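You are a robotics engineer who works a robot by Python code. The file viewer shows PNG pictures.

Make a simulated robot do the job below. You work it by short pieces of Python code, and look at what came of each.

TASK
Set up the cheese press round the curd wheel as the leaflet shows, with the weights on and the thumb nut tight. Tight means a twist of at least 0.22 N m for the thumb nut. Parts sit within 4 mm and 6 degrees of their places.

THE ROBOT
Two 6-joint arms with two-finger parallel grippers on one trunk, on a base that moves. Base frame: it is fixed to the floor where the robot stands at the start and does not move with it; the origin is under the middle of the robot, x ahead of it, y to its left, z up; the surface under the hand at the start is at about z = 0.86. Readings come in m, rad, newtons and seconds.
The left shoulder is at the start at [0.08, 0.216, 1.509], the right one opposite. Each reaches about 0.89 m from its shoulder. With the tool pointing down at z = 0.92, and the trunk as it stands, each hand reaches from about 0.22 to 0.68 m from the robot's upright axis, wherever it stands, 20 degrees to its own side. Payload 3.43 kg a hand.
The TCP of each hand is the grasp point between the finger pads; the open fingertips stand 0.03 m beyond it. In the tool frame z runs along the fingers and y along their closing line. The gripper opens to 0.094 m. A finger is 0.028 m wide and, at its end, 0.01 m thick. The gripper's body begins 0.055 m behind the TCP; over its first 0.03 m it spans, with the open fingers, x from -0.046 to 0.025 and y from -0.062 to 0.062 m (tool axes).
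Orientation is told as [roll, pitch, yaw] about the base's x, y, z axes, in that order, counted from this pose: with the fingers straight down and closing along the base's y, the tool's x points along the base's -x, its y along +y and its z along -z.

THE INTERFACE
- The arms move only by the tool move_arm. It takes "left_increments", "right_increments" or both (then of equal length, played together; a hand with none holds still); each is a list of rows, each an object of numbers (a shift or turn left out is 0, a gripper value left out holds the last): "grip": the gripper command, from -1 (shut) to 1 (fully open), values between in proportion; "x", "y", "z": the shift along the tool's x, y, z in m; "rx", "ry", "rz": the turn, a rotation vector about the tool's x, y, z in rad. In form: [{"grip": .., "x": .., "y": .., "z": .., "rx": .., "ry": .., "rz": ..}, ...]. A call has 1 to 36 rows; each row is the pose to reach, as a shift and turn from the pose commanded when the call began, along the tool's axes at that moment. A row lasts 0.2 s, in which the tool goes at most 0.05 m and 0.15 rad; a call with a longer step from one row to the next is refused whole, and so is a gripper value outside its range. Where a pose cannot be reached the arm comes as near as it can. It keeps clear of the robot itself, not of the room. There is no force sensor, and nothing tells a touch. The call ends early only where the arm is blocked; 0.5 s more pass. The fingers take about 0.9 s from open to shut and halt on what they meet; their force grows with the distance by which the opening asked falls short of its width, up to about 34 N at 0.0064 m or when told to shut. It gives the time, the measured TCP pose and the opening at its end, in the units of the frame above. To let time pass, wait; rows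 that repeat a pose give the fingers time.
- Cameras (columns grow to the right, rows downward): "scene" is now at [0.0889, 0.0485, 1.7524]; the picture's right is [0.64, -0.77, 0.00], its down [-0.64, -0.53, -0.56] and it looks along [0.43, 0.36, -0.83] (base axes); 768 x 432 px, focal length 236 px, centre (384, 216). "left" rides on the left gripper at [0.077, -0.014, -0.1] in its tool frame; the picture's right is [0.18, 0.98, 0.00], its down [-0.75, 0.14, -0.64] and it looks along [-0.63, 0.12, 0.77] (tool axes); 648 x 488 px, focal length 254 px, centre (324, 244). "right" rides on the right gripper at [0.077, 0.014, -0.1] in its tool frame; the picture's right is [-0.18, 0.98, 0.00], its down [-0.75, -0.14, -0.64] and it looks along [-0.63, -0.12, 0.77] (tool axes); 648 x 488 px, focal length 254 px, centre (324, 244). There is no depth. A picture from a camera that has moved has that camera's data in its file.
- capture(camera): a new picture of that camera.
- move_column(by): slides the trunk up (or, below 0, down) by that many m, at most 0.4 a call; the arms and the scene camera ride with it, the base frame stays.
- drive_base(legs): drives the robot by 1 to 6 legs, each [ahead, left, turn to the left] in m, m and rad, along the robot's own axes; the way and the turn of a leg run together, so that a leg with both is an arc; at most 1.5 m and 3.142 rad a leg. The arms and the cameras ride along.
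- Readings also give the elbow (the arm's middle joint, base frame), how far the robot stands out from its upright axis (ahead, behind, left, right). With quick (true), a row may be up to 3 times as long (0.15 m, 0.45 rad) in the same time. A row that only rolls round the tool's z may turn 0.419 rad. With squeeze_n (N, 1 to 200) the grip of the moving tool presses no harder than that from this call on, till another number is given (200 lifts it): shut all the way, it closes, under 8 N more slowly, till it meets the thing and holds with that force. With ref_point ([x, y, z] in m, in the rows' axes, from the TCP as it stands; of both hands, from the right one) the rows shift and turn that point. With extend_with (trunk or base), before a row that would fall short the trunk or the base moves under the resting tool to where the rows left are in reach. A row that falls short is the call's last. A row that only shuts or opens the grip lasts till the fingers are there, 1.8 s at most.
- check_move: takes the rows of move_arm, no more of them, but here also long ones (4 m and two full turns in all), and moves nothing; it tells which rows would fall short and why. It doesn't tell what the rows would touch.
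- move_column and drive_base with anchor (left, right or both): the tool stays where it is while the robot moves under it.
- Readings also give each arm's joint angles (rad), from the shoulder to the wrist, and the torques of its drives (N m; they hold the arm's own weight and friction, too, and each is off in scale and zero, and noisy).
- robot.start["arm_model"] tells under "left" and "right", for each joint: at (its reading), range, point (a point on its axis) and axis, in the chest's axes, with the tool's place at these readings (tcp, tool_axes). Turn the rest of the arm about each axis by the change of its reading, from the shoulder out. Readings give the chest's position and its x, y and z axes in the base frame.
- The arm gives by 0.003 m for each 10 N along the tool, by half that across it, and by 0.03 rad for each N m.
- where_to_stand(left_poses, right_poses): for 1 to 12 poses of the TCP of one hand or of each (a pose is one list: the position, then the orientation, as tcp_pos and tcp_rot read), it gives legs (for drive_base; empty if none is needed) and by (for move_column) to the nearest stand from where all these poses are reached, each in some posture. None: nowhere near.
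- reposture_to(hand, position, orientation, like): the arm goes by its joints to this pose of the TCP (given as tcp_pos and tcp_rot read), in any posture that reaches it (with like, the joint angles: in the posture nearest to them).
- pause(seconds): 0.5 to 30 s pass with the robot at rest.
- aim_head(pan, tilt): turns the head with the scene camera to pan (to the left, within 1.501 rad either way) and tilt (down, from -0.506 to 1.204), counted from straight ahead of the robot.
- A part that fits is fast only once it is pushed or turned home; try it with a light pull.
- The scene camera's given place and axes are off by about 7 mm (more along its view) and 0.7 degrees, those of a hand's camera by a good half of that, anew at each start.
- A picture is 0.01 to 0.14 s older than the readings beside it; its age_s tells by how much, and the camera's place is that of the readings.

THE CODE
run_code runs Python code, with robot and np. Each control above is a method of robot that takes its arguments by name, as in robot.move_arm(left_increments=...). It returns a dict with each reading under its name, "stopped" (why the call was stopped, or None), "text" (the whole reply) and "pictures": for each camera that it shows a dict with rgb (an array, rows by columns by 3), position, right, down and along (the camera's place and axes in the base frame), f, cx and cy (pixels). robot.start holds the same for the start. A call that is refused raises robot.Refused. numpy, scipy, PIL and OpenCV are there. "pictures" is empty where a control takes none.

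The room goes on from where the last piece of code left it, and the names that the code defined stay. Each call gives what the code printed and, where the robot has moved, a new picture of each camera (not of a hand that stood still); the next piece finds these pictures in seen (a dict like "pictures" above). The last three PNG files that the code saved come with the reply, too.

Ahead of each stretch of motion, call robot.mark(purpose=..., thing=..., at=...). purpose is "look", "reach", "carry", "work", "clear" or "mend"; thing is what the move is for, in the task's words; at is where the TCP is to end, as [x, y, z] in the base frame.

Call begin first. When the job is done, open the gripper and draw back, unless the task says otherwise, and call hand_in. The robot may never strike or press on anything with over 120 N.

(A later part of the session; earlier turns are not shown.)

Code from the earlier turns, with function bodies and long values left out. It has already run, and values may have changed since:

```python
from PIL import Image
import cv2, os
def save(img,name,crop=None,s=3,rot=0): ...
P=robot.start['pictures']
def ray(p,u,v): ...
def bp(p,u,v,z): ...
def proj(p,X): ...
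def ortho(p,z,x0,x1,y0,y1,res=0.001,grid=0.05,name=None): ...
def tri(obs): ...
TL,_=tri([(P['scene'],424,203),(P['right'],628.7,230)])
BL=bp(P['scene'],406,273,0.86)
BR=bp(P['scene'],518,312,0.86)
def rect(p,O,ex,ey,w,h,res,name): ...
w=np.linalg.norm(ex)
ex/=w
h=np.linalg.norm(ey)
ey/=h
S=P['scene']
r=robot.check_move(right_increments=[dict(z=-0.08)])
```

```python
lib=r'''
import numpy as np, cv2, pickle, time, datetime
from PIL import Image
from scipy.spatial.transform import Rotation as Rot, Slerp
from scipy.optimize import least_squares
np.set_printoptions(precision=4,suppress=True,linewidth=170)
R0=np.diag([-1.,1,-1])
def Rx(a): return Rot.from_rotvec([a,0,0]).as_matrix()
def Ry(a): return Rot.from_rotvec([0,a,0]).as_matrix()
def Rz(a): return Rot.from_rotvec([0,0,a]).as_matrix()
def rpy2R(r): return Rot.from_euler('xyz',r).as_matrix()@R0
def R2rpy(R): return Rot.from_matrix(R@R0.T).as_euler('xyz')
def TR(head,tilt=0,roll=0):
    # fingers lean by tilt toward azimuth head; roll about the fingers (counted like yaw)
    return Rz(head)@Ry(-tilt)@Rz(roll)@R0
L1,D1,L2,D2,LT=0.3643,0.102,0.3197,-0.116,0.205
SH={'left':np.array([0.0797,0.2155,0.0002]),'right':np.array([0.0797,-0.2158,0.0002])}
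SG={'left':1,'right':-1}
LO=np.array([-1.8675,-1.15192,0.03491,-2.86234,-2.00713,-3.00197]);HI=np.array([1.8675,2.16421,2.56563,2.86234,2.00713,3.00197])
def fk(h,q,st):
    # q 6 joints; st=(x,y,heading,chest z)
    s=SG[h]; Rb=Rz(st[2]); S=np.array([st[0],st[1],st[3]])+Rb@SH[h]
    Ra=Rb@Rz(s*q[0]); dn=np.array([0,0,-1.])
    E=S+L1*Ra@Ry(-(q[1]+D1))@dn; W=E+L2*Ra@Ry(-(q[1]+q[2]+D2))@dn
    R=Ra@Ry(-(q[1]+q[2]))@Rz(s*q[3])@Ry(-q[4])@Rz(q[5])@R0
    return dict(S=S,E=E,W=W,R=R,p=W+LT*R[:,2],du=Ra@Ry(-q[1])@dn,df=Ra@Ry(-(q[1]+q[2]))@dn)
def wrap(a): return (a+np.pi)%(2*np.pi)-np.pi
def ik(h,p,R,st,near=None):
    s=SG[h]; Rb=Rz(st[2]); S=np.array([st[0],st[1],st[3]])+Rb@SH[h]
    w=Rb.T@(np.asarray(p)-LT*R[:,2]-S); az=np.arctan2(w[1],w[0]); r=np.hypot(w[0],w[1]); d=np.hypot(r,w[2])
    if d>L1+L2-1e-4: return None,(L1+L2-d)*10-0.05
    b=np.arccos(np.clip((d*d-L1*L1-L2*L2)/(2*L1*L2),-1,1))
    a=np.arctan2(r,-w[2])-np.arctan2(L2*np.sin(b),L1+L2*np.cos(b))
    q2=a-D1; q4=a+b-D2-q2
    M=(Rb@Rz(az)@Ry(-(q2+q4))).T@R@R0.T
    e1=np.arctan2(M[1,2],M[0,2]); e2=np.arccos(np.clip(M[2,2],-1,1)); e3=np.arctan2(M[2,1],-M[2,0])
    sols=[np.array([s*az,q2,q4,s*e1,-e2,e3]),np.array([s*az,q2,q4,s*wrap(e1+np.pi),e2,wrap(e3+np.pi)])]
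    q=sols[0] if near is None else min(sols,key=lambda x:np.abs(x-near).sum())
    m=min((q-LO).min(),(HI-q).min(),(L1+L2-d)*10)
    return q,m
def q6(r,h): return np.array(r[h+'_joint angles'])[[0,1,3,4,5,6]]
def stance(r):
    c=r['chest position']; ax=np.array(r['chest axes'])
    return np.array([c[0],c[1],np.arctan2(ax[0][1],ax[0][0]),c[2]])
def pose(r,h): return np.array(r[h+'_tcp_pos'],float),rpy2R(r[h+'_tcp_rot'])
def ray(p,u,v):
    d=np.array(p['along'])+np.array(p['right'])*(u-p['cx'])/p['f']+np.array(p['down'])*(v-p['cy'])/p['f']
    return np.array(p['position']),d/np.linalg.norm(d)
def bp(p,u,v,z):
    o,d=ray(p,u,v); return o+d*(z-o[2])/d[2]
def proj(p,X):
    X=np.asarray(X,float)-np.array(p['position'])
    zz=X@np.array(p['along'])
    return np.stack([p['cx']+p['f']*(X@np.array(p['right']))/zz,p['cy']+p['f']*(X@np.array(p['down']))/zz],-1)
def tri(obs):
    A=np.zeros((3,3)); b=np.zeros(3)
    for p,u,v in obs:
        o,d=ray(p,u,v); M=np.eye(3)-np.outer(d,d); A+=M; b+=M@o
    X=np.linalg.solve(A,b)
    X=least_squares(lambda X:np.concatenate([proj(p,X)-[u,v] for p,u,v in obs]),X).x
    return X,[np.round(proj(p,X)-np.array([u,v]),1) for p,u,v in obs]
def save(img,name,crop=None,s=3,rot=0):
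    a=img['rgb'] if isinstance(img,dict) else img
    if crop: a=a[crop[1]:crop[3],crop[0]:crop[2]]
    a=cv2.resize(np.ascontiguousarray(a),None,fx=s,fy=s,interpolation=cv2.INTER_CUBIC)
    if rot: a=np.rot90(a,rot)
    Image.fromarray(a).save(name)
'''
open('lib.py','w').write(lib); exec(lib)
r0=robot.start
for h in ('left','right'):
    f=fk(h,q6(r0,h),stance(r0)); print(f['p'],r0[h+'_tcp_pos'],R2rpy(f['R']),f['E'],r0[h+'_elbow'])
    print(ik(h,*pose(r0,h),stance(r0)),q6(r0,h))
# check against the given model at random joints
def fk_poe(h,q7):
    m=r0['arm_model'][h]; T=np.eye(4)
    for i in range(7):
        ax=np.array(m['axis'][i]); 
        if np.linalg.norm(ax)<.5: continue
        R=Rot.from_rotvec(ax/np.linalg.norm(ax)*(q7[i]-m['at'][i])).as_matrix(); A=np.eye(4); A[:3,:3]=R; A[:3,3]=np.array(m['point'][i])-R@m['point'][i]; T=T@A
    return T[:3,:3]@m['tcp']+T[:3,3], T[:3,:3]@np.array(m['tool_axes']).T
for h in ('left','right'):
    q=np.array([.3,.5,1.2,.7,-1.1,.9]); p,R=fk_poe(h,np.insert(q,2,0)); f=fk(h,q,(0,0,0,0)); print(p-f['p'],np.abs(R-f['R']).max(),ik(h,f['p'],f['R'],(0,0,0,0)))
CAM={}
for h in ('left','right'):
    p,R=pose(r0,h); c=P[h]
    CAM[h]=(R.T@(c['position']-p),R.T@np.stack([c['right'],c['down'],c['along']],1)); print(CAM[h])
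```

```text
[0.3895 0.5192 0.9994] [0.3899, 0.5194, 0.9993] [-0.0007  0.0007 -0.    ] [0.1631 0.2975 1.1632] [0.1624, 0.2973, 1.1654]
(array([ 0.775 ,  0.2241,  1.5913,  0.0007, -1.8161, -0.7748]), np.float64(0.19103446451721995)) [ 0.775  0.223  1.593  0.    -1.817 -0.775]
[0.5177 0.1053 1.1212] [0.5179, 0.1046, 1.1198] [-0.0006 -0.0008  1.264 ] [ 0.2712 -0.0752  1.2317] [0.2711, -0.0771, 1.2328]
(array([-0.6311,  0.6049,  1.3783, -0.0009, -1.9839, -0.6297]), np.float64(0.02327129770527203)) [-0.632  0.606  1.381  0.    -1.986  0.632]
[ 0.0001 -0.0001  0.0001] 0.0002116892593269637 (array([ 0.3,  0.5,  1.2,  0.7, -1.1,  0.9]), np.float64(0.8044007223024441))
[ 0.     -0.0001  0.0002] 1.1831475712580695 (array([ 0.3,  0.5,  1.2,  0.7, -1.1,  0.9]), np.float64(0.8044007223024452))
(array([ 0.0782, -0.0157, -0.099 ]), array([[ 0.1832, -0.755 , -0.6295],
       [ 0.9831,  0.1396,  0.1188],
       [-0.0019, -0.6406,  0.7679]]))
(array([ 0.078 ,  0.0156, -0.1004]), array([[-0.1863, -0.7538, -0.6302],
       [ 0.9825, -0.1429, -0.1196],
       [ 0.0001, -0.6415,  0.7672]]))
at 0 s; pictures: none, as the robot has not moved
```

```python
lib=lib.replace("@Ry(-q[4])@Rz(q[5])@R0","@Ry(-q[4])@Rz(s*q[5])@R0").replace("s*e1,-e2,e3]","s*e1,-e2,s*e3]").replace("e2,wrap(e3+np.pi)]","e2,s*wrap(e3+np.pi)]")
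open('lib.py','w').write(lib); exec(lib)
for h in ('left','right'):
    q=np.array([.3,.5,1.2,.7,-1.1,.9]); p,R=fk_poe(h,np.insert(q,2,0)); f=fk(h,q,(0,0,0,0)); print(p-f['p'],np.abs(R-f['R']).max())
MASK={}
m=np.zeros((488,648),np.uint8)
cv2.fillPoly(m,[np.array([(0,488),(75,410),(110,325),(140,300),(190,225),(230,195),(247,240),(240,315),(430,292),(402,215),(405,168),(430,168),(470,200),(520,265),(550,275),(555,370),(620,488)])],1); MASK['right']=m
m=np.zeros((488,648),np.uint8)
cv2.fillPoly(m,[np.array([(0,488),(100,350),(95,300),(120,250),(195,185),(225,160),(246,163),(246,215),(222,268),(412,292),(393,230),(410,193),(425,195),(490,292),(515,310),(530,375),(600,488)])],1); MASK['left']=m
def vcam(h,p,R):
    t,C=CAM[h]; A=R@C
    return dict(position=p+R@t,right=A[:,0],down=A[:,1],along=A[:,2],f=253.6,cx=324.,cy=244.)
def visible(h,p,R,X):
    c=vcam(h,p,R); X=np.atleast_2d(X); uv=proj(c,X); z=(X-c['position'])@c['along']
    ok=(z>0.01)&(uv[:,0]>3)&(uv[:,0]<645)&(uv[:,1]>3)&(uv[:,1]<485)
    iu=np.clip(uv.astype(int),0,[647,487]); return ok&(MASK[h][iu[:,1],iu[:,0]]==0)
cells=np.array([BL+ex*a+ey*b for a in (0.22,0.29,0.36,0.42) for b in (0.19,0.23,0.27)])
basep=np.array([(x,y,0.25) for x in (0.15,0.25,0.35) for y in (-0.3,-0.15,0.0)])
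rng=np.random.default_rng(0); best=[]
st=stance(r0); p0,Rr0=pose(r0,'right')
for i in range(60000):
    p=rng.uniform([0.25,-0.35,1.0],[0.52,0.1,1.25]); R=TR(rng.uniform(-1.6,1.6),rng.uniform(0,0.9),rng.uniform(-1.6,1.6))
    q,mg=ik('right',p,R,st)
    if mg<0.05: continue
    a=visible('right',p,R,cells).mean(); b=visible('right',p,R,basep).mean()
    if a+b>1.5:
        d=np.linalg.norm(vcam('right',p,R)['position']-cells.mean(0))
        best.append((a+b-d*1.0-0.1*np.linalg.norm(Rot.from_matrix(R@Rr0.T).as_rotvec()),a,b,d,p,R2rpy(R),q))
best.sort(key=lambda x:-x[0])
for b in best[:8]: print(b)
```

```text
[ 0.0001 -0.0001  0.0001] 0.0002116892593269637
[ 0.     -0.0001  0.0002] 0.00030047962655221916
(np.float64(1.544318541146596), np.float64(1.0), np.float64(1.0), np.float64(0.30631566699683616), array([ 0.5091, -0.0057,  1.1898]), array([ 0.5543, -0.0179, -1.4095]), array([-0.5449,  0.2495,  2.104 , -0.2203, -1.8313,  1.8353]))
(np.float64(1.5232293533480263), np.float64(1.0), np.float64(1.0), np.float64(0.2623609322518282), array([0.4963, 0.0639, 1.0449]), array([ 0.522 , -0.2107, -2.1552]), array([-0.8062,  0.4429,  1.312 , -0.5695, -1.8159,  2.7804]))
(np.float64(1.5132290430093505), np.float64(1.0), np.float64(1.0), np.float64(0.3360317286768348), array([0.5113, 0.0918, 1.1482]), array([ 0.3392, -0.2095, -1.4992]), array([-0.7596,  0.4956,  1.6102, -0.3987, -1.9351,  2.047 ]))
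(np.float64(1.4921308852673305), np.float64(0.9166666666666666), np.float64(1.0), np.float64(0.3046844160006459), array([0.5002, 0.0138, 1.1652]), array([ 0.4017, -0.103 , -1.1528]), array([-0.5633,  0.2864,  2.0045, -0.1594, -1.9   ,  1.6135]))
(np.float64(1.4595966010919472), np.float64(1.0), np.float64(1.0), np.float64(0.35192455034409553), array([0.3948, 0.0669, 1.0948]), array([ 0.5433, -0.07  , -1.8464]), array([-0.9806,  0.1474,  1.9055, -0.5652, -1.8804,  2.5836]))
(np.float64(1.458005329336665), np.float64(1.0), np.float64(1.0), np.float64(0.3524573166596797), array([0.3967, 0.0774, 1.0737]), array([ 0.5699, -0.1483, -1.8728]), array([-1.0122,  0.1885,  1.7676, -0.6184, -1.8731,  2.6268]))
(np.float64(1.4570273007173875), np.float64(1.0), np.float64(1.0), np.float64(0.3226315635719063), array([0.4588, 0.0349, 1.1632]), array([ 0.8085, -0.0343, -2.1268]), array([-0.9157,  0.2633,  1.8647, -0.8684, -1.901 ,  2.6324]))
(np.float64(1.4529992774619742), np.float64(1.0), np.float64(1.0), np.float64(0.349579591938385), array([0.3865, 0.0476, 1.0783]), array([ 0.7639, -0.1488, -1.925 ]), array([-1.0721,  0.0851,  1.8363, -0.8083, -1.8248,  2.6837]))
at 0 s; pictures: none, as the robot has not moved
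```

```python
lib2=r'''
TH=0.385
def T2W(u,v,z): return Rz(TH)@np.array([u,v,z],float)
def W2T(p): return np.asarray(p)@Rz(TH)
def g2c(w): return float(np.clip(w/0.094*2-1,-1,1))
# ---------- collision model
def _box_pts(x,y,z,step=0.012):
    xs,ys,zs=[np.linspace(a,b,max(2,int(np.ceil((b-a)/step))+1)) for a,b in (x,y,z)]
    G=np.stack(np.meshgrid(xs,ys,zs,indexing='ij'),-1); m=np.ones(G.shape[:3],bool); m[1:-1,1:-1,1:-1]=False
    return G[m]
_BODY=_box_pts((-0.046,0.025),(-0.062,0.062),(-0.085,-0.055))
_FING=_box_pts((-0.014,0.014),(0,0.011),(-0.0,0.03),0.008); _FING2=_box_pts((-0.014,0.014),(0,0.016),(-0.055,0.0),0.01)
def spheres(h,q,st,w=0.094):
    f=fk(h,q,st); R=f['R']; p=f['p']; out={}
    t=np.linspace(0,0.35,12)[:,None]; out['upper']=(f['S']+t*f['du'],0.052)
    out['elbow']=(f['E'][None],0.055)
    t=np.linspace(0,0.30,16)[:,None]; out['fore']=(f['W']-t*f['df'],0.042)
    t=np.linspace(0,0.08,5)[:,None]; out['wrist']=(f['W']+t*R[:,2],0.045)
    out['body']=(p+_BODY@R.T,0.0)
    cy=-0.014*SG[h]
    out['cam']=(p+np.array([[0.086,cy,-0.111],[0.07,cy,-0.125]])@R.T,np.array([0.027,0.015]))
    out['strut']=(p+np.array([[0.055,cy,-0.14],[0.04,cy,-0.155]])@R.T,0.01)
    F=np.vstack([_FING,_FING2])+[0,w/2,0]; F=np.vstack([F,F*[1,-1,1]])
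    out['fing']=(p+F@R.T,0.0)
    return out
def sd_box(c,Rm,half):
    c=np.array(c,float);half=np.array(half,float)
    def f(X):
        d=np.abs((X-c)@Rm)-half; return np.linalg.norm(np.maximum(d,0),axis=-1)+np.minimum(d.max(-1),0)
    return f
def sd_cyl(x,y,r,z0,z1):
    def f(X):
        d=np.stack([np.hypot(X[...,0]-x,X[...,1]-y)-r,np.abs(X[...,2]-(z0+z1)/2)-(z1-z0)/2],-1)
        return np.linalg.norm(np.maximum(d,0),axis=-1)+np.minimum(d.max(-1),0)
    return f
def tbox(u0,u1,v0,v1,z0,z1): return sd_box(T2W((u0+u1)/2,(v0+v1)/2,(z0+z1)/2),Rz(TH),[(u1-u0)/2,(v1-v0)/2,(z1-z0)/2])
def clear(h,q,st,w=0.094,skip=(),held=None,env=None,full=False):
    env=ENV if env is None else env
    sp=spheres(h,q,st,w)
    if held is not None:
        f=fk(h,q,st); sp['held']=(f['p']+held@f['R'].T,0.0)
    names=list(sp); X=np.vstack([sp[n][0] for n in names]); rad=np.concatenate([np.broadcast_to(sp[n][1],len(sp[n][0])) for n in names]); idx=np.cumsum([0]+[len(sp[n][0]) for n in names])
    res=[]
    for k,fn in env.items():
        if k in skip: continue
        d=np.minimum.reduceat(fn(X)-rad,idx[:-1])
        for n,dd in zip(names,d):
            if (n,k) in skip: continue
            res.append((round(float(dd),4),n,k))
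    res.sort()
    return res if full else res[0]
# ---------- paths
def interp_path(wps,blend=0.03,vmax=0.042,wmax=0.13,acc=0.014,end_slow=None):
    # wps: list of (p,R,grip or None[,speed cap in m/row for the leg that ends here]); first is the start
    n=len(wps); ds=0.002; Ps=[];Rs=[];Gs=[];Vs=[]; g=wps[0][2]
    for i in range(n-1):
        a,b=wps[i],wps[i+1]; rv=Rot.from_matrix(b[1]@a[1].T).as_rotvec()
        L=max(np.linalg.norm(b[0]-a[0]),np.linalg.norm(rv)*vmax/wmax); k=max(1,int(np.ceil(L/ds)))
        if b[2] is not None: g=b[2]
        for t in np.arange(1,k+1)/k:
            Ps.append(a[0]+(b[0]-a[0])*t); Rs.append((Rot.from_rotvec(rv*t)*Rot.from_matrix(a[1])).as_quat()); Gs.append(g); Vs.append(b[3] if len(b)>3 else vmax)
    Ps=np.vstack([wps[0][0]]+Ps); Q=np.vstack([Rot.from_matrix(wps[0][1]).as_quat()]+Rs); Gs=[Gs[0]]+Gs; Vs=np.array([Vs[0]]+Vs,float)
    for i in range(1,len(Q)):
        if Q[i]@Q[i-1]<0: Q[i]*=-1
    N=len(Ps); kb=int(blend/ds); P2=Ps.copy(); Q2=Q.copy()
    for i in range(N):
        k=min(kb,i,N-1-i)
        if k>0:
            wt=np.bartlett(2*k+3)[1:-1]; wt/=wt.sum(); P2[i]=wt@Ps[i-k:i+k+1]; Q2[i]=wt@Q[i-k:i+k+1]
    RR=Rot.from_quat(Q2)
    seg=np.maximum(np.linalg.norm(np.diff(P2,axis=0),axis=1),(RR[1:]*RR[:-1].inv()).magnitude()*vmax/wmax)+1e-9
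    v=Vs.copy(); v[0]=min(v[0],acc*0.7); v[-1]=min(v[-1],acc*0.5)
    for i in range(1,N): v[i]=min(v[i],np.sqrt(v[i-1]**2+2*acc*seg[i-1]))
    for i in range(N-2,-1,-1): v[i]=min(v[i],np.sqrt(v[i+1]**2+2*acc*seg[i]))
    T=np.concatenate([[0],np.cumsum(seg/((v[1:]+v[:-1])/2))]); m=max(1,int(np.ceil(T[-1]))); ts=np.arange(1,m+1)/m*T[-1]; ts[-1]=T[-1]
    sl=Slerp(T,RR)
    return [(np.array([np.interp(t,T,P2[:,j]) for j in range(3)]),sl(t).as_matrix(),Gs[min(N-1,np.searchsorted(T,t))]) for t in ts]
def to_rows(p0,Rc,pts):
    rows=[]
    for p,R,g in pts:
        d=Rc.T@(p-p0); rv=Rot.from_matrix(Rc.T@R).as_rotvec()
        row=dict(x=float(d[0]),y=float(d[1]),z=float(d[2]),rx=float(rv[0]),ry=float(rv[1]),rz=float(rv[2]))
        if g is not None: row['grip']=float(g)
        rows.append(row)
    return rows
def check(h,pts,st=None,w=None,skip=(),held=None,q=None,verbose=True):
    st=stance(G['r']) if st is None else st
    q=q6(G['r'],h) if q is None else q
    w=G['r'][h+'_gripper_width'] if w is None else w
    mm=(9,0); dq=(0,0); worst={}
    for i,(p,R,g) in enumerate(pts):
        q2,m=ik(h,p,R,st,q)
        if m<mm[0]: mm=(round(float(m),3),i,q2)
        if q2 is None: continue
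        if i>0 or True:
            if np.abs(q2-q).max()>dq[0]: dq=(round(float(np.abs(q2-q).max()),2),i)
        q=q2
        ww=w if (g is None or held is not None) else (g+1)/2*0.094
        for d,n,k in clear(h,q,st,ww,skip,held,full=True)[:12]:
            if (n,k) not in worst or d<worst[(n,k)][0]: worst[(n,k)]=(d,i)
    ws=sorted([(v[0],k[0],k[1],v[1]) for k,v in worst.items()])
    if verbose: print(h,'rows',len(pts),'joint margin',mm,'max dq',dq,'\n  clear',ws[:5])
    return mm[0],ws[0][0],dq[0],q
def plan(h,wps,**kw):
    p,R=pose(G['r'],h)
    return interp_path([(p,R,None)]+[(np.array(w[0],float),)+tuple(w[1:]) for w in wps],**kw)
def note(r):
    G['r']=r; G['log'].append({k:v for k,v in r.items() if k!='pictures'})
    if r.get('stopped'): print('STOPPED:',r['stopped'])
    return r
def run(left=None,right=None,**kw):
    n=max(len(left or []),len(right or [])); pl={h:(x+[x[-1]]*(n-len(x))) for h,x in (('left',left),('right',right)) if x}
    ref={h:pose(G['r'],h) for h in pl}
    k=int(np.ceil(n/36)); cuts=np.linspace(0,n,k+1).astype(int)
    for a,b in zip(cuts[:-1],cuts[1:]):
        r=note(robot.move_arm(**{h+'_increments':to_rows(*ref[h],pl[h][a:b]) for h in pl},**kw))
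        if r.get('stopped'): break
        ref={h:pl[h][b-1][:2] for h in pl}
    for h in pl:
        p,R=pose(r,h); print(h,'at',p,'T',W2T(p),'err mm',np.round((p-pl[h][-1][0])*1000,1),'rot err',np.round(Rot.from_matrix(R@pl[h][-1][1].T).as_rotvec(),4),'w',r[h+'_gripper_width'],'t',r['t'])
    return r
def snap(cam,name=None):
    c=robot.capture(camera=cam); pic=dict(c['pictures'][cam]); pic['cam']=cam
    rr=c if 'left_tcp_pos' in c else G['r']
    pic['st']=stance(rr)
    if cam!='scene': pic['tcp']=pose(rr,cam); pic['w']=rr[cam+'_gripper_width']; pic['q']=q6(rr,cam)
    name=name or '%s%d'%(cam[0],len(PIC)); PIC[name]=pic
    pickle.dump(pic,open('pic_%s.pkl'%name,'wb'))
    return pic
'''
open('lib2.py','w').write(lib2); exec(lib2)
G={'r':r0,'log':[]}; PIC={}
for k,n in (('scene','s0'),('left','l0'),('right','r0')):
    PIC[n]=dict(P[k]); PIC[n]['cam']=k; PIC[n]['st']=stance(r0)
    if k!='scene': PIC[n]['tcp']=pose(r0,k); PIC[n]['w']=r0[k+'_gripper_width']; PIC[n]['q']=q6(r0,k)
ENV={'table':tbox(0.40,1.1,-0.43,1.6,0.1,0.86),
     'leaflet':sd_box(BL+ex*0.21+ey*0.151,np.stack([ex,ey,np.cross(ex,ey)],1),[0.222,0.155,0.005]),
     'base':tbox(0.50,0.70,0.02,0.25,0.86,0.92),'wall':tbox(1.08,1.3,-2,2,0,2.5),'tripod':sd_cyl(0.45,-0.51,0.04,0,2)}
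pg=np.array([0.49,0.0,1.18]); Rg=rpy2R([0.55,-0.03,-1.35])
print(visible('right',pg,Rg,cells),visible('right',pg,Rg,basep))
pts=plan('right',[(pg,Rg,None)]); check('right',pts)
print(robot.check_move(right_increments=to_rows(*pose(G['r'],'right'),pts))['text'])
```

```text
[ True  True  True  True  True  True  True  True  True  True  True  True] [ True  True  True  True  True  True  True  True  True]
right rows 13 joint margin (0.023, 0, array([-0.6249,  0.5861,  1.4187,  0.0037, -1.9843,  0.6726])) max dq (0.11, 2) 
  clear [(0.0136, 'fing', 'leaflet', 0), (0.0506, 'body', 'leaflet', 0), (0.0944, 'wrist', 'leaflet', 0), (0.1533, 'cam', 'leaflet', 0), (0.1687, 'strut', 'leaflet', 0)]
every row is in reach
at 0 s; pictures: scene
```

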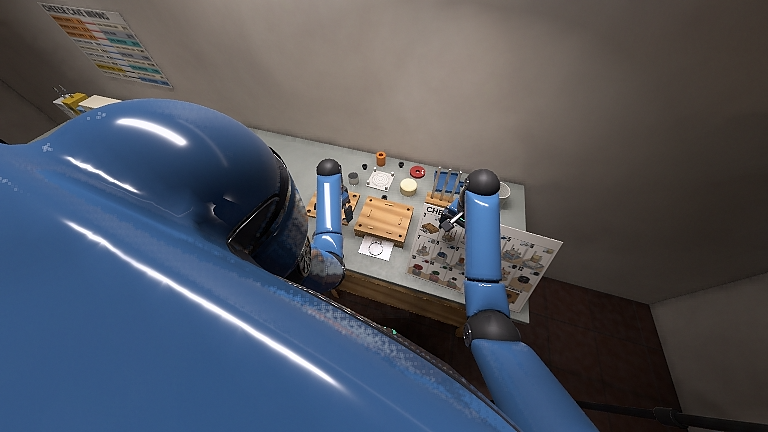

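```python
robot.mark(purpose='look',thing='leaflet',at=pg.tolist())
r=run(right=pts); print(r['text'])
c=snap('right','r1'); snap('scene','s1')
rect(c,BL+ex*0.18,ex,ey,0.25,0.29,0.00025,'a.png'); save(c,'b.png',None,2)
print(robot.capture(camera='right').keys())
```

```text
right at [0.4906 0.0002 1.1811] T [ 0.4548 -0.1841  1.1811] err mm [0.6 0.2 1.1] rot err [-0.0009  0.0039 -0.0011] w 0.0937 t 3.1
t: 3.1
left_tcp_pos: [0.3901, 0.5194, 0.999]
left_tcp_rot: [-0.001, 0.0, 0.0]
left_gripper_width: 0.0941
left_joint angles: [0.775, 0.225, 0.0, 1.59, 0.0, -1.815, -0.775]
left_joint torques: [-0.86, 11.1, 0.44, 6.2, -0.07, -0.13, 0.06]
left_elbow: [0.1627, 0.2955, 1.1652]
right_tcp_pos: [0.4906, 0.0002, 1.1811]
right_tcp_rot: [0.546, -0.03, -1.351]
right_gripper_width: 0.0937
right_joint angles: [-0.576, 0.202, 0.0, 2.14, -0.213, -1.826, 1.81]
right_joint torques: [0.05, 11.0, 0.2, 7.14, -0.31, 0.83, 0.06]
right_elbow: [0.1705, -0.1554, 1.1589]
right joints allow a turn about the tool's z of: [1.047, -4.712]
trunk travel left (down, up): [-0.84, 0.0]
robot x, y, heading: [0.0016, -0.0017, -0.001]
stands out: [0.556, 0.332, 0.581, 0.312]
chest position: [0.0003, 0.0005, 1.5082]
chest axes: [[1.0, 0.0, -0.0002], [0.0, 1.0, -0.0001], [0.0002, 0.0001, 1.0]]
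head pan, tilt: [0.689, 0.974]
dict_keys(['stopped', 'text', 'taken', 'pictures'])
at 3 s; pictures: scene, right, a.png, b.png
```

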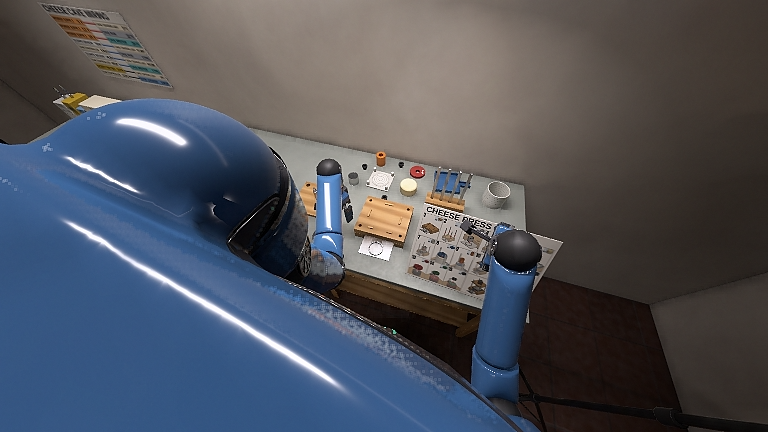

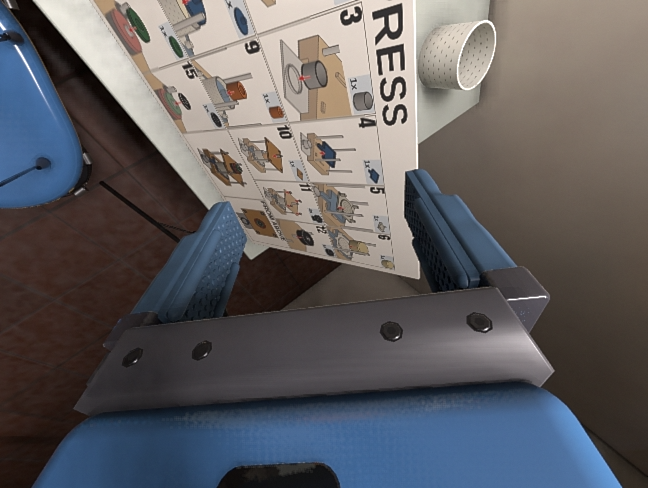

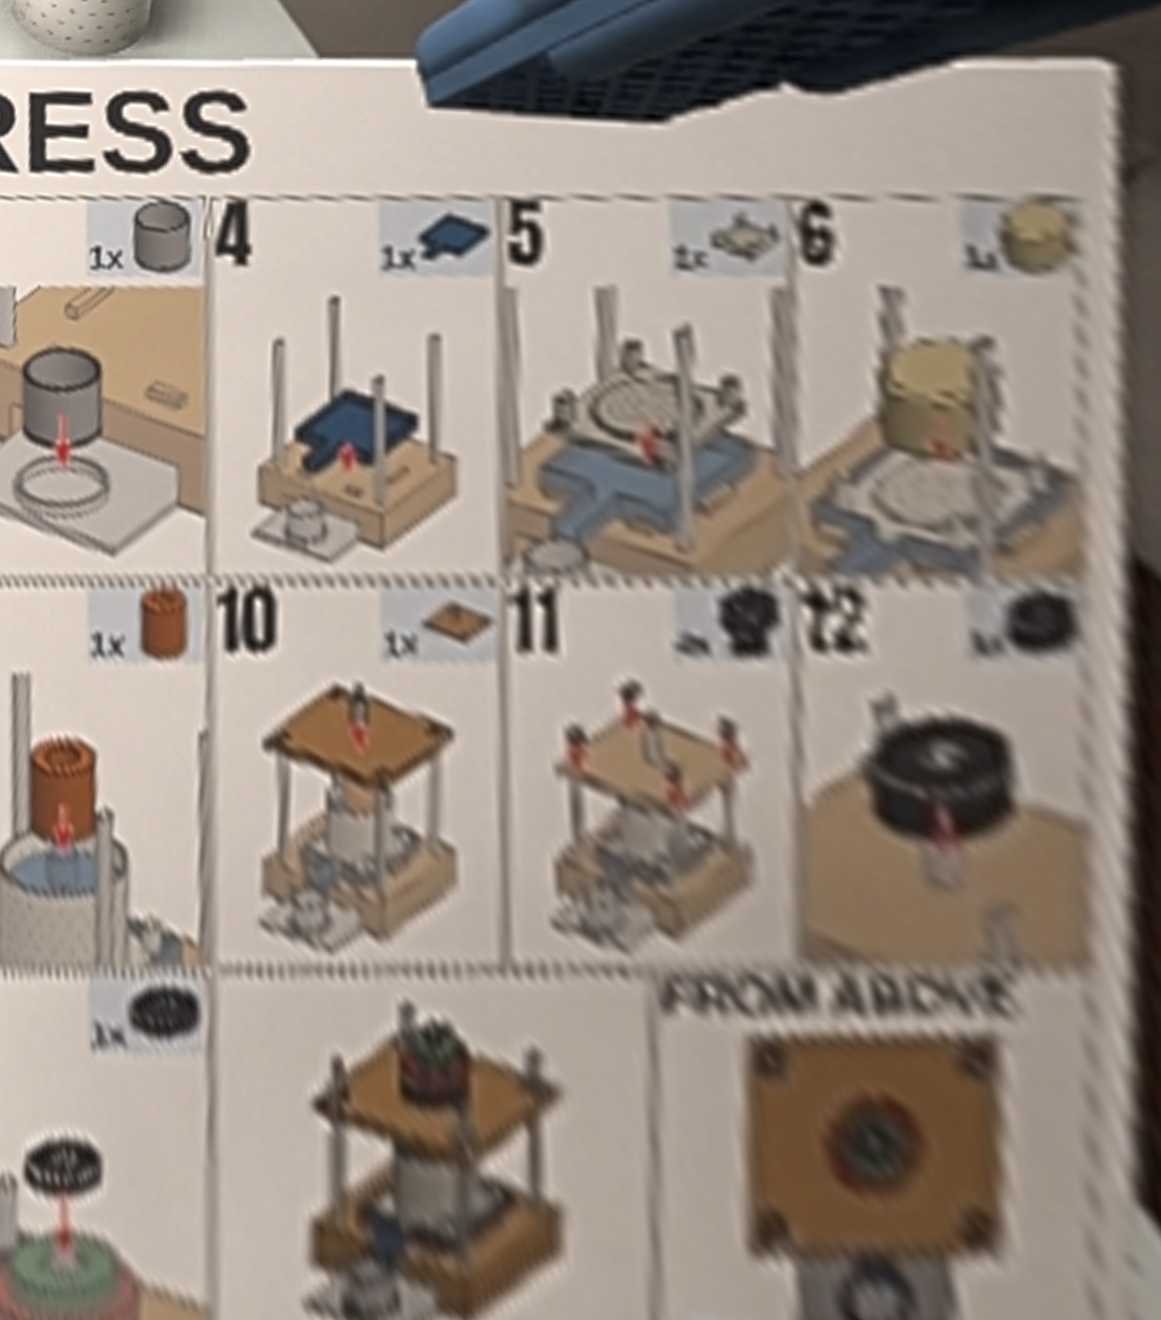

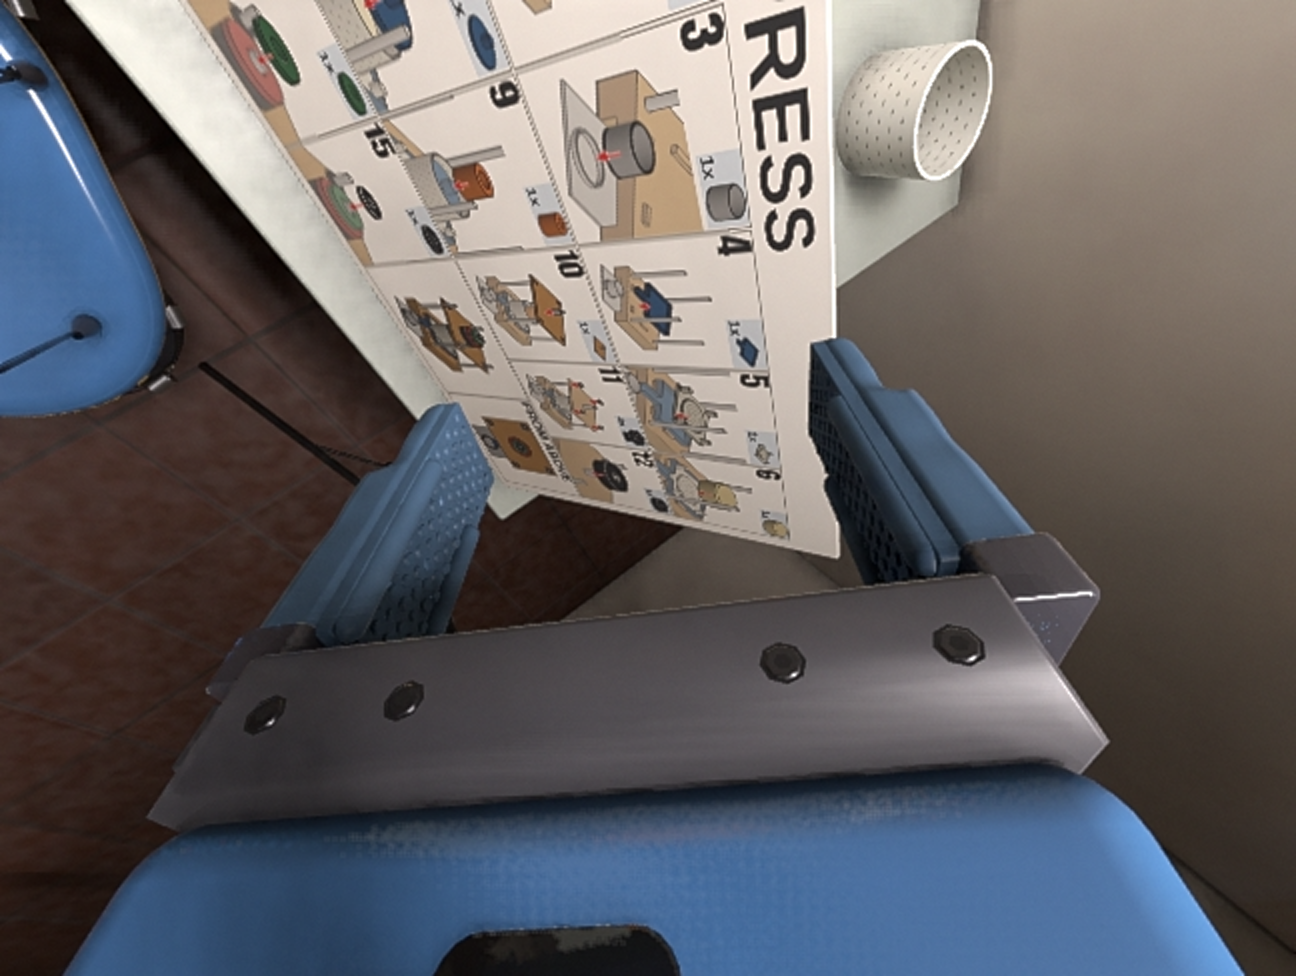

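```python
c=PIC['r1']; s=PIC['s1']
for z in (0.1,0.2,0.3):
    print(z,[np.round(bp(c,u,v,z)[:2],3).tolist() for u,v in [(17,0),(52,80),(75,135),(90,160),(85,183),(65,197),(30,207),(0,208)]])
print('tripod foot',bp(c,101,183,0),W2T(bp(c,101,183,0)))
a=s['rgb'].astype(float); a=(255*(a/255)**0.55).astype(np.uint8)
save(a,'a.png',(300,240,600,432),5)
a=c['rgb'].astype(float); a=(255*(a/255)**0.5).astype(np.uint8)
save(a,'b.png',(0,0,260,280),4)
save(s,'c.png',(330,140,540,240),7)
```

```text
0.1 [[0.216, 0.197], [0.206, 0.025], [0.195, -0.126], [0.201, -0.207], [0.157, -0.282], [0.086, -0.32], [-0.012, -0.335], [-0.077, -0.322]]
0.2 [[0.234, 0.186], [0.226, 0.029], [0.216, -0.109], [0.221, -0.183], [0.18, -0.252], [0.115, -0.286], [0.026, -0.3], [-0.034, -0.289]]
0.3 [[0.253, 0.175], [0.245, 0.033], [0.236, -0.092], [0.241, -0.16], [0.204, -0.221], [0.145, -0.253], [0.064, -0.266], [0.01, -0.255]]
tripod foot [ 0.1797 -0.3202  0.    ] [ 0.0463 -0.3643  0.    ]
at 3 s; pictures: a.png, b.png, c.png
```

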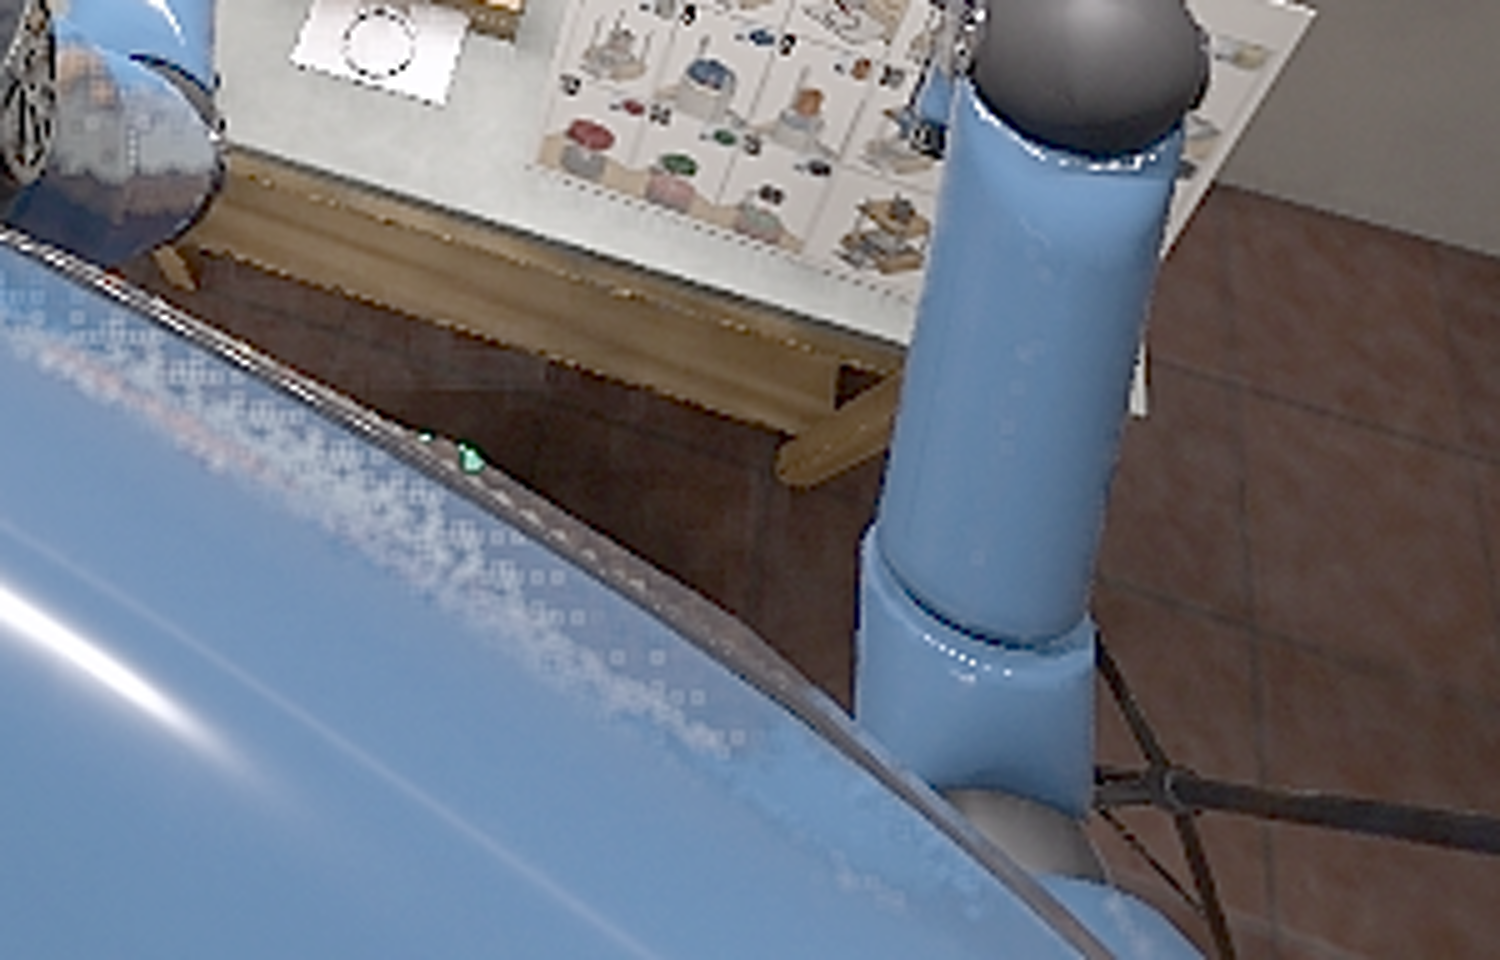

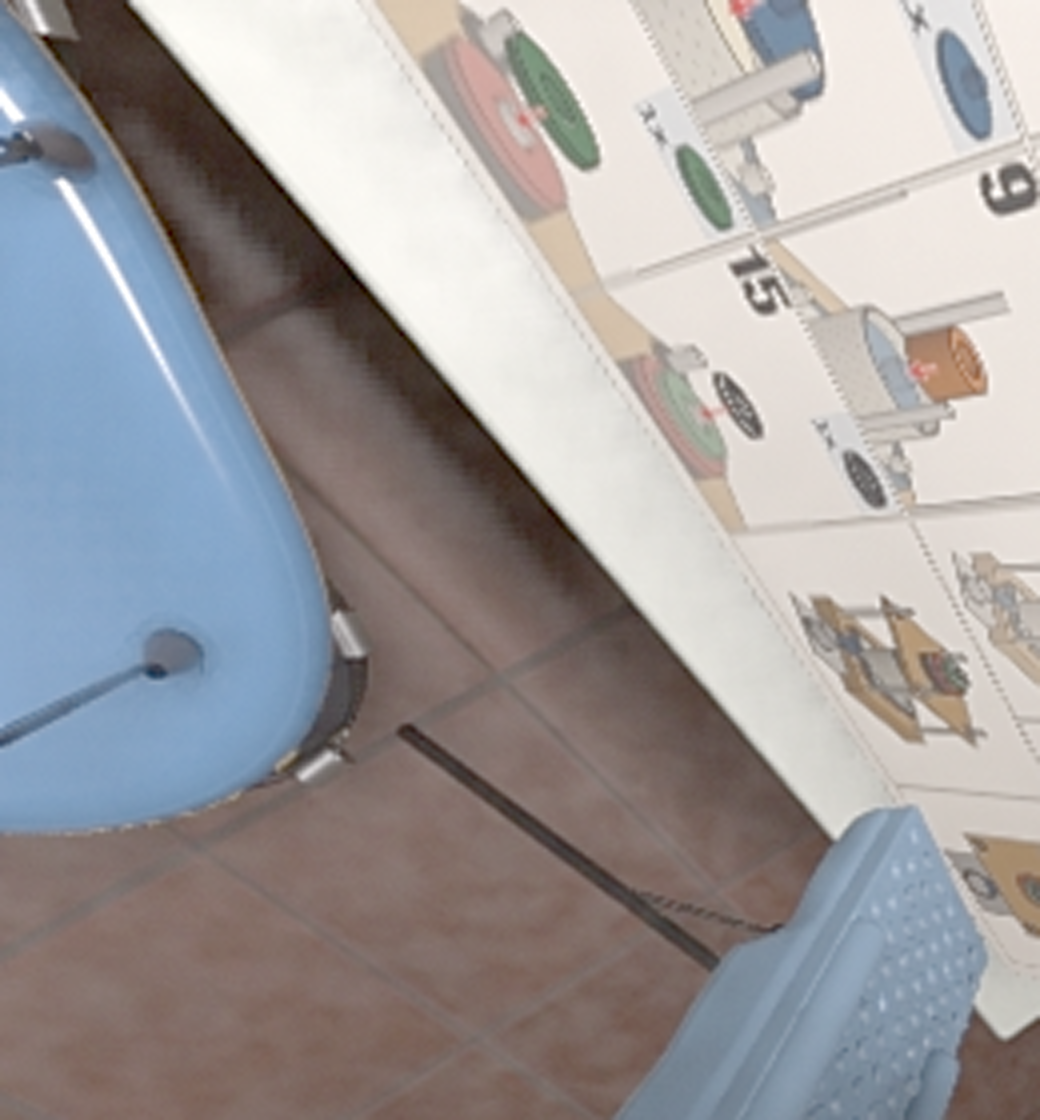

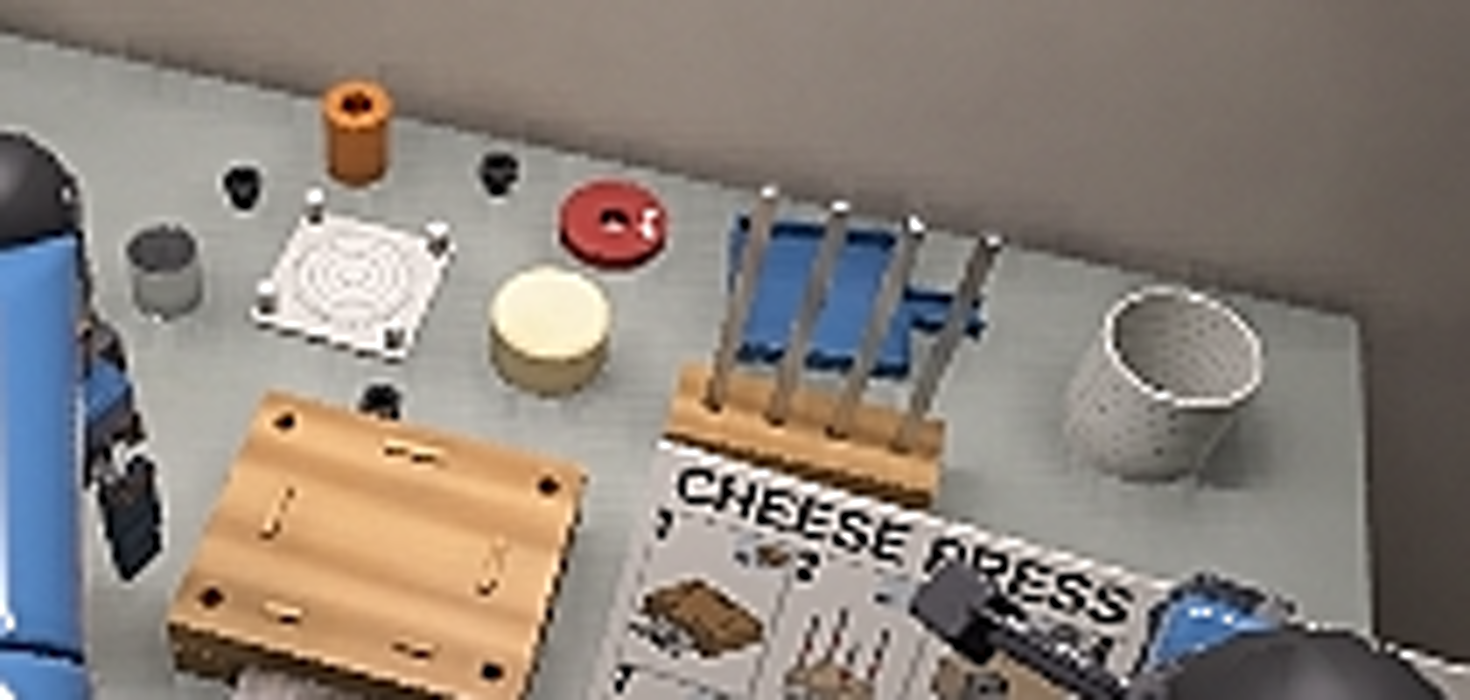

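```python
s=PIC['s1']; l=PIC['l0']; r_=PIC['r0']
def sc(X,Y): return (330+X/7,140+Y/7)
X,e=tri([(s,*sc(491,670)),(l,53,221)]); print('FR hole',X,W2T(X),e)
X,e=tri([(s,*sc(547,486)),(r_,648-420/3,380-990/3)]); print('?',X,W2T(X),e)
X,e=tri([(s,*sc(491,670)),(r_,648-420/3,380-990/3),(l,53,221)]); print('FR hole',X,W2T(X),e)
def vert(p,top,bot,z0):
    B=bp(p,*bot,z0); o,d=ray(p,*top); t=((B-o)[:2]@d[:2])/(d[:2]@d[:2]); return W2T(B),(o+t*d)[2]
for t,b in zip([(768,190),(838,207),(913,223),(992,240)],[(713,405),(776,418),(838,432),(903,447)]): print('rod',vert(s,sc(*t),sc(*b),0.895))
for n,t,b in [('hoop',(1183,347),(1138,415)),('curd',(550,313),(547,347)),('spacer',(356,103),(357,162)),('cup',(162,248),(168,292))]: print(n,vert(s,sc(*t),sc(*b),0.86))
for n,uv,z in [('red',(613,220),0.878),('mat',(352,277),0.866),('b1',(242,185),0.88),('b2',(498,168),0.88),('b3',(381,400),0.88),('tray',(735,215),0.875),('tray',(897,230),0.875),('tray',(905,360),0.875),('tray',(735,345),0.875),('spout',(985,315),0.87)]+[('hole',uv,0.912) for uv in [(285,422),(547,486),(210,597),(491,670)]]: print(n,W2T(bp(s,*sc(*uv),z)))
for n,uv,z in [('green',(46,302),0.875),('nut',(91,284),0.87),('black',(397,8),0.885),('ring',(119,112),0.868),('ph',(342,176),0.872),('ph',(538,131),0.872),('ph',(363,272),0.872),('ph',(506,249),0.872),('follower',(0,318),0.87)]: print(n,W2T(bp(l,*uv,z)))
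for z in (0.15,0.2,0.25): print('shelf',W2T(bp(s,338.4,289,z)),W2T(bp(s,458,327,z)))
print('leg',W2T(bp(s,338,298,0)),W2T(bp(s,459,337.5,0)))
print('edge',W2T(bp(s,346,269,0.86)),W2T(bp(s,480,308,0.86)),W2T(bp(PIC['r1'],33,0,0.86)),W2T(bp(PIC['r1'],208,208,0.86)))
print('leaf TR',tri([(s,563,242),(PIC['r1'],419,278)]))
save(l,'a.png',(0,200,160,440),6)
```

```text
FR hole [0.4809 0.2933 0.9144] [0.5558 0.0912 0.9144] [array([-1.1,  3.2]), array([0.1, 0.7])]
? [0.4722 0.2355 1.0182] [0.526  0.0409 1.0182] [array([ 3.8, 26.2]), array([3.6, 3.1])]
FR hole [0.4845 0.2906 0.9124] [0.5581 0.0874 0.9124] [array([-0.1,  3.2]), array([-0.9, -1.6]), array([0.5, 2.2])]
rod (array([0.8202, 0.0052, 0.895 ]), np.float64(1.0887593154513344))
rod (array([ 0.8219, -0.0365,  0.895 ]), np.float64(1.0856231362462547))
rod (array([ 0.8225, -0.0772,  0.895 ]), np.float64(1.0851058557643496))
rod (array([ 0.8229, -0.1194,  0.895 ]), np.float64(1.0848615431011723))
hoop (array([ 0.9285, -0.275 ,  0.86  ]), np.float64(0.93248988081275))
curd (array([0.8661, 0.127 , 0.86  ]), np.float64(0.8956304291299029))
spacer (array([1.0035, 0.3125, 0.86  ]), np.float64(0.9185328893832372))
cup (array([0.8344, 0.4019, 0.86  ]), np.float64(0.9051884122985603))
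red [0.9838 0.1083 0.878 ]
mat [0.8831 0.2774 0.866 ]
b1 [0.9343 0.38   0.88  ]
b2 [1.0089 0.2027 0.88  ]
b3 [0.7698 0.2199 0.88  ]
tray [1.0189 0.0238 0.875 ]
tray [ 1.0394 -0.0924  0.875 ]
tray [ 0.9161 -0.114   0.875 ]
tray [0.8943 0.0007 0.875 ]
spout [ 0.9796 -0.1635  0.87  ]
hole [0.7094 0.2658 0.912 ]
hole [0.7107 0.0923 0.912 ]
hole [0.5704 0.2649 0.912 ]
hole [0.5726 0.091  0.912 ]
green [ 0.6866 -0.0937  0.875 ]
nut [ 0.6706 -0.0097  0.87  ]
black [0.4757 0.3965 0.885 ]
ring [0.4937 0.1745 0.868 ]
ph [0.5841 0.3459 0.872 ]
ph [0.5771 0.515  0.872 ]
ph [0.7188 0.352  0.872 ]
ph [0.7137 0.5217 0.872 ]
follower [ 0.7104 -0.2084  0.87  ]
shelf [0.4755 0.4539 0.15  ] [ 0.4811 -0.3515  0.15  ]
shelf [0.4638 0.4401 0.2   ] [ 0.4692 -0.3401  0.2   ]
shelf [0.4521 0.4263 0.25  ] [ 0.4574 -0.3288  0.25  ]
leg [0.4495 0.4717 0.    ] [ 0.4543 -0.4002  0.    ]
edge [0.3915 0.2611 0.86  ] [ 0.3997 -0.2582  0.86  ] [ 0.3841 -0.0307  0.86  ] [ 0.3864 -0.2854  0.86  ]
leaf TR (array([ 0.6741, -0.1558,  1.1244]), [array([-0.4,  3.4]), array([ 1.4, -0.4])])
at 3 s; pictures: a.png
```

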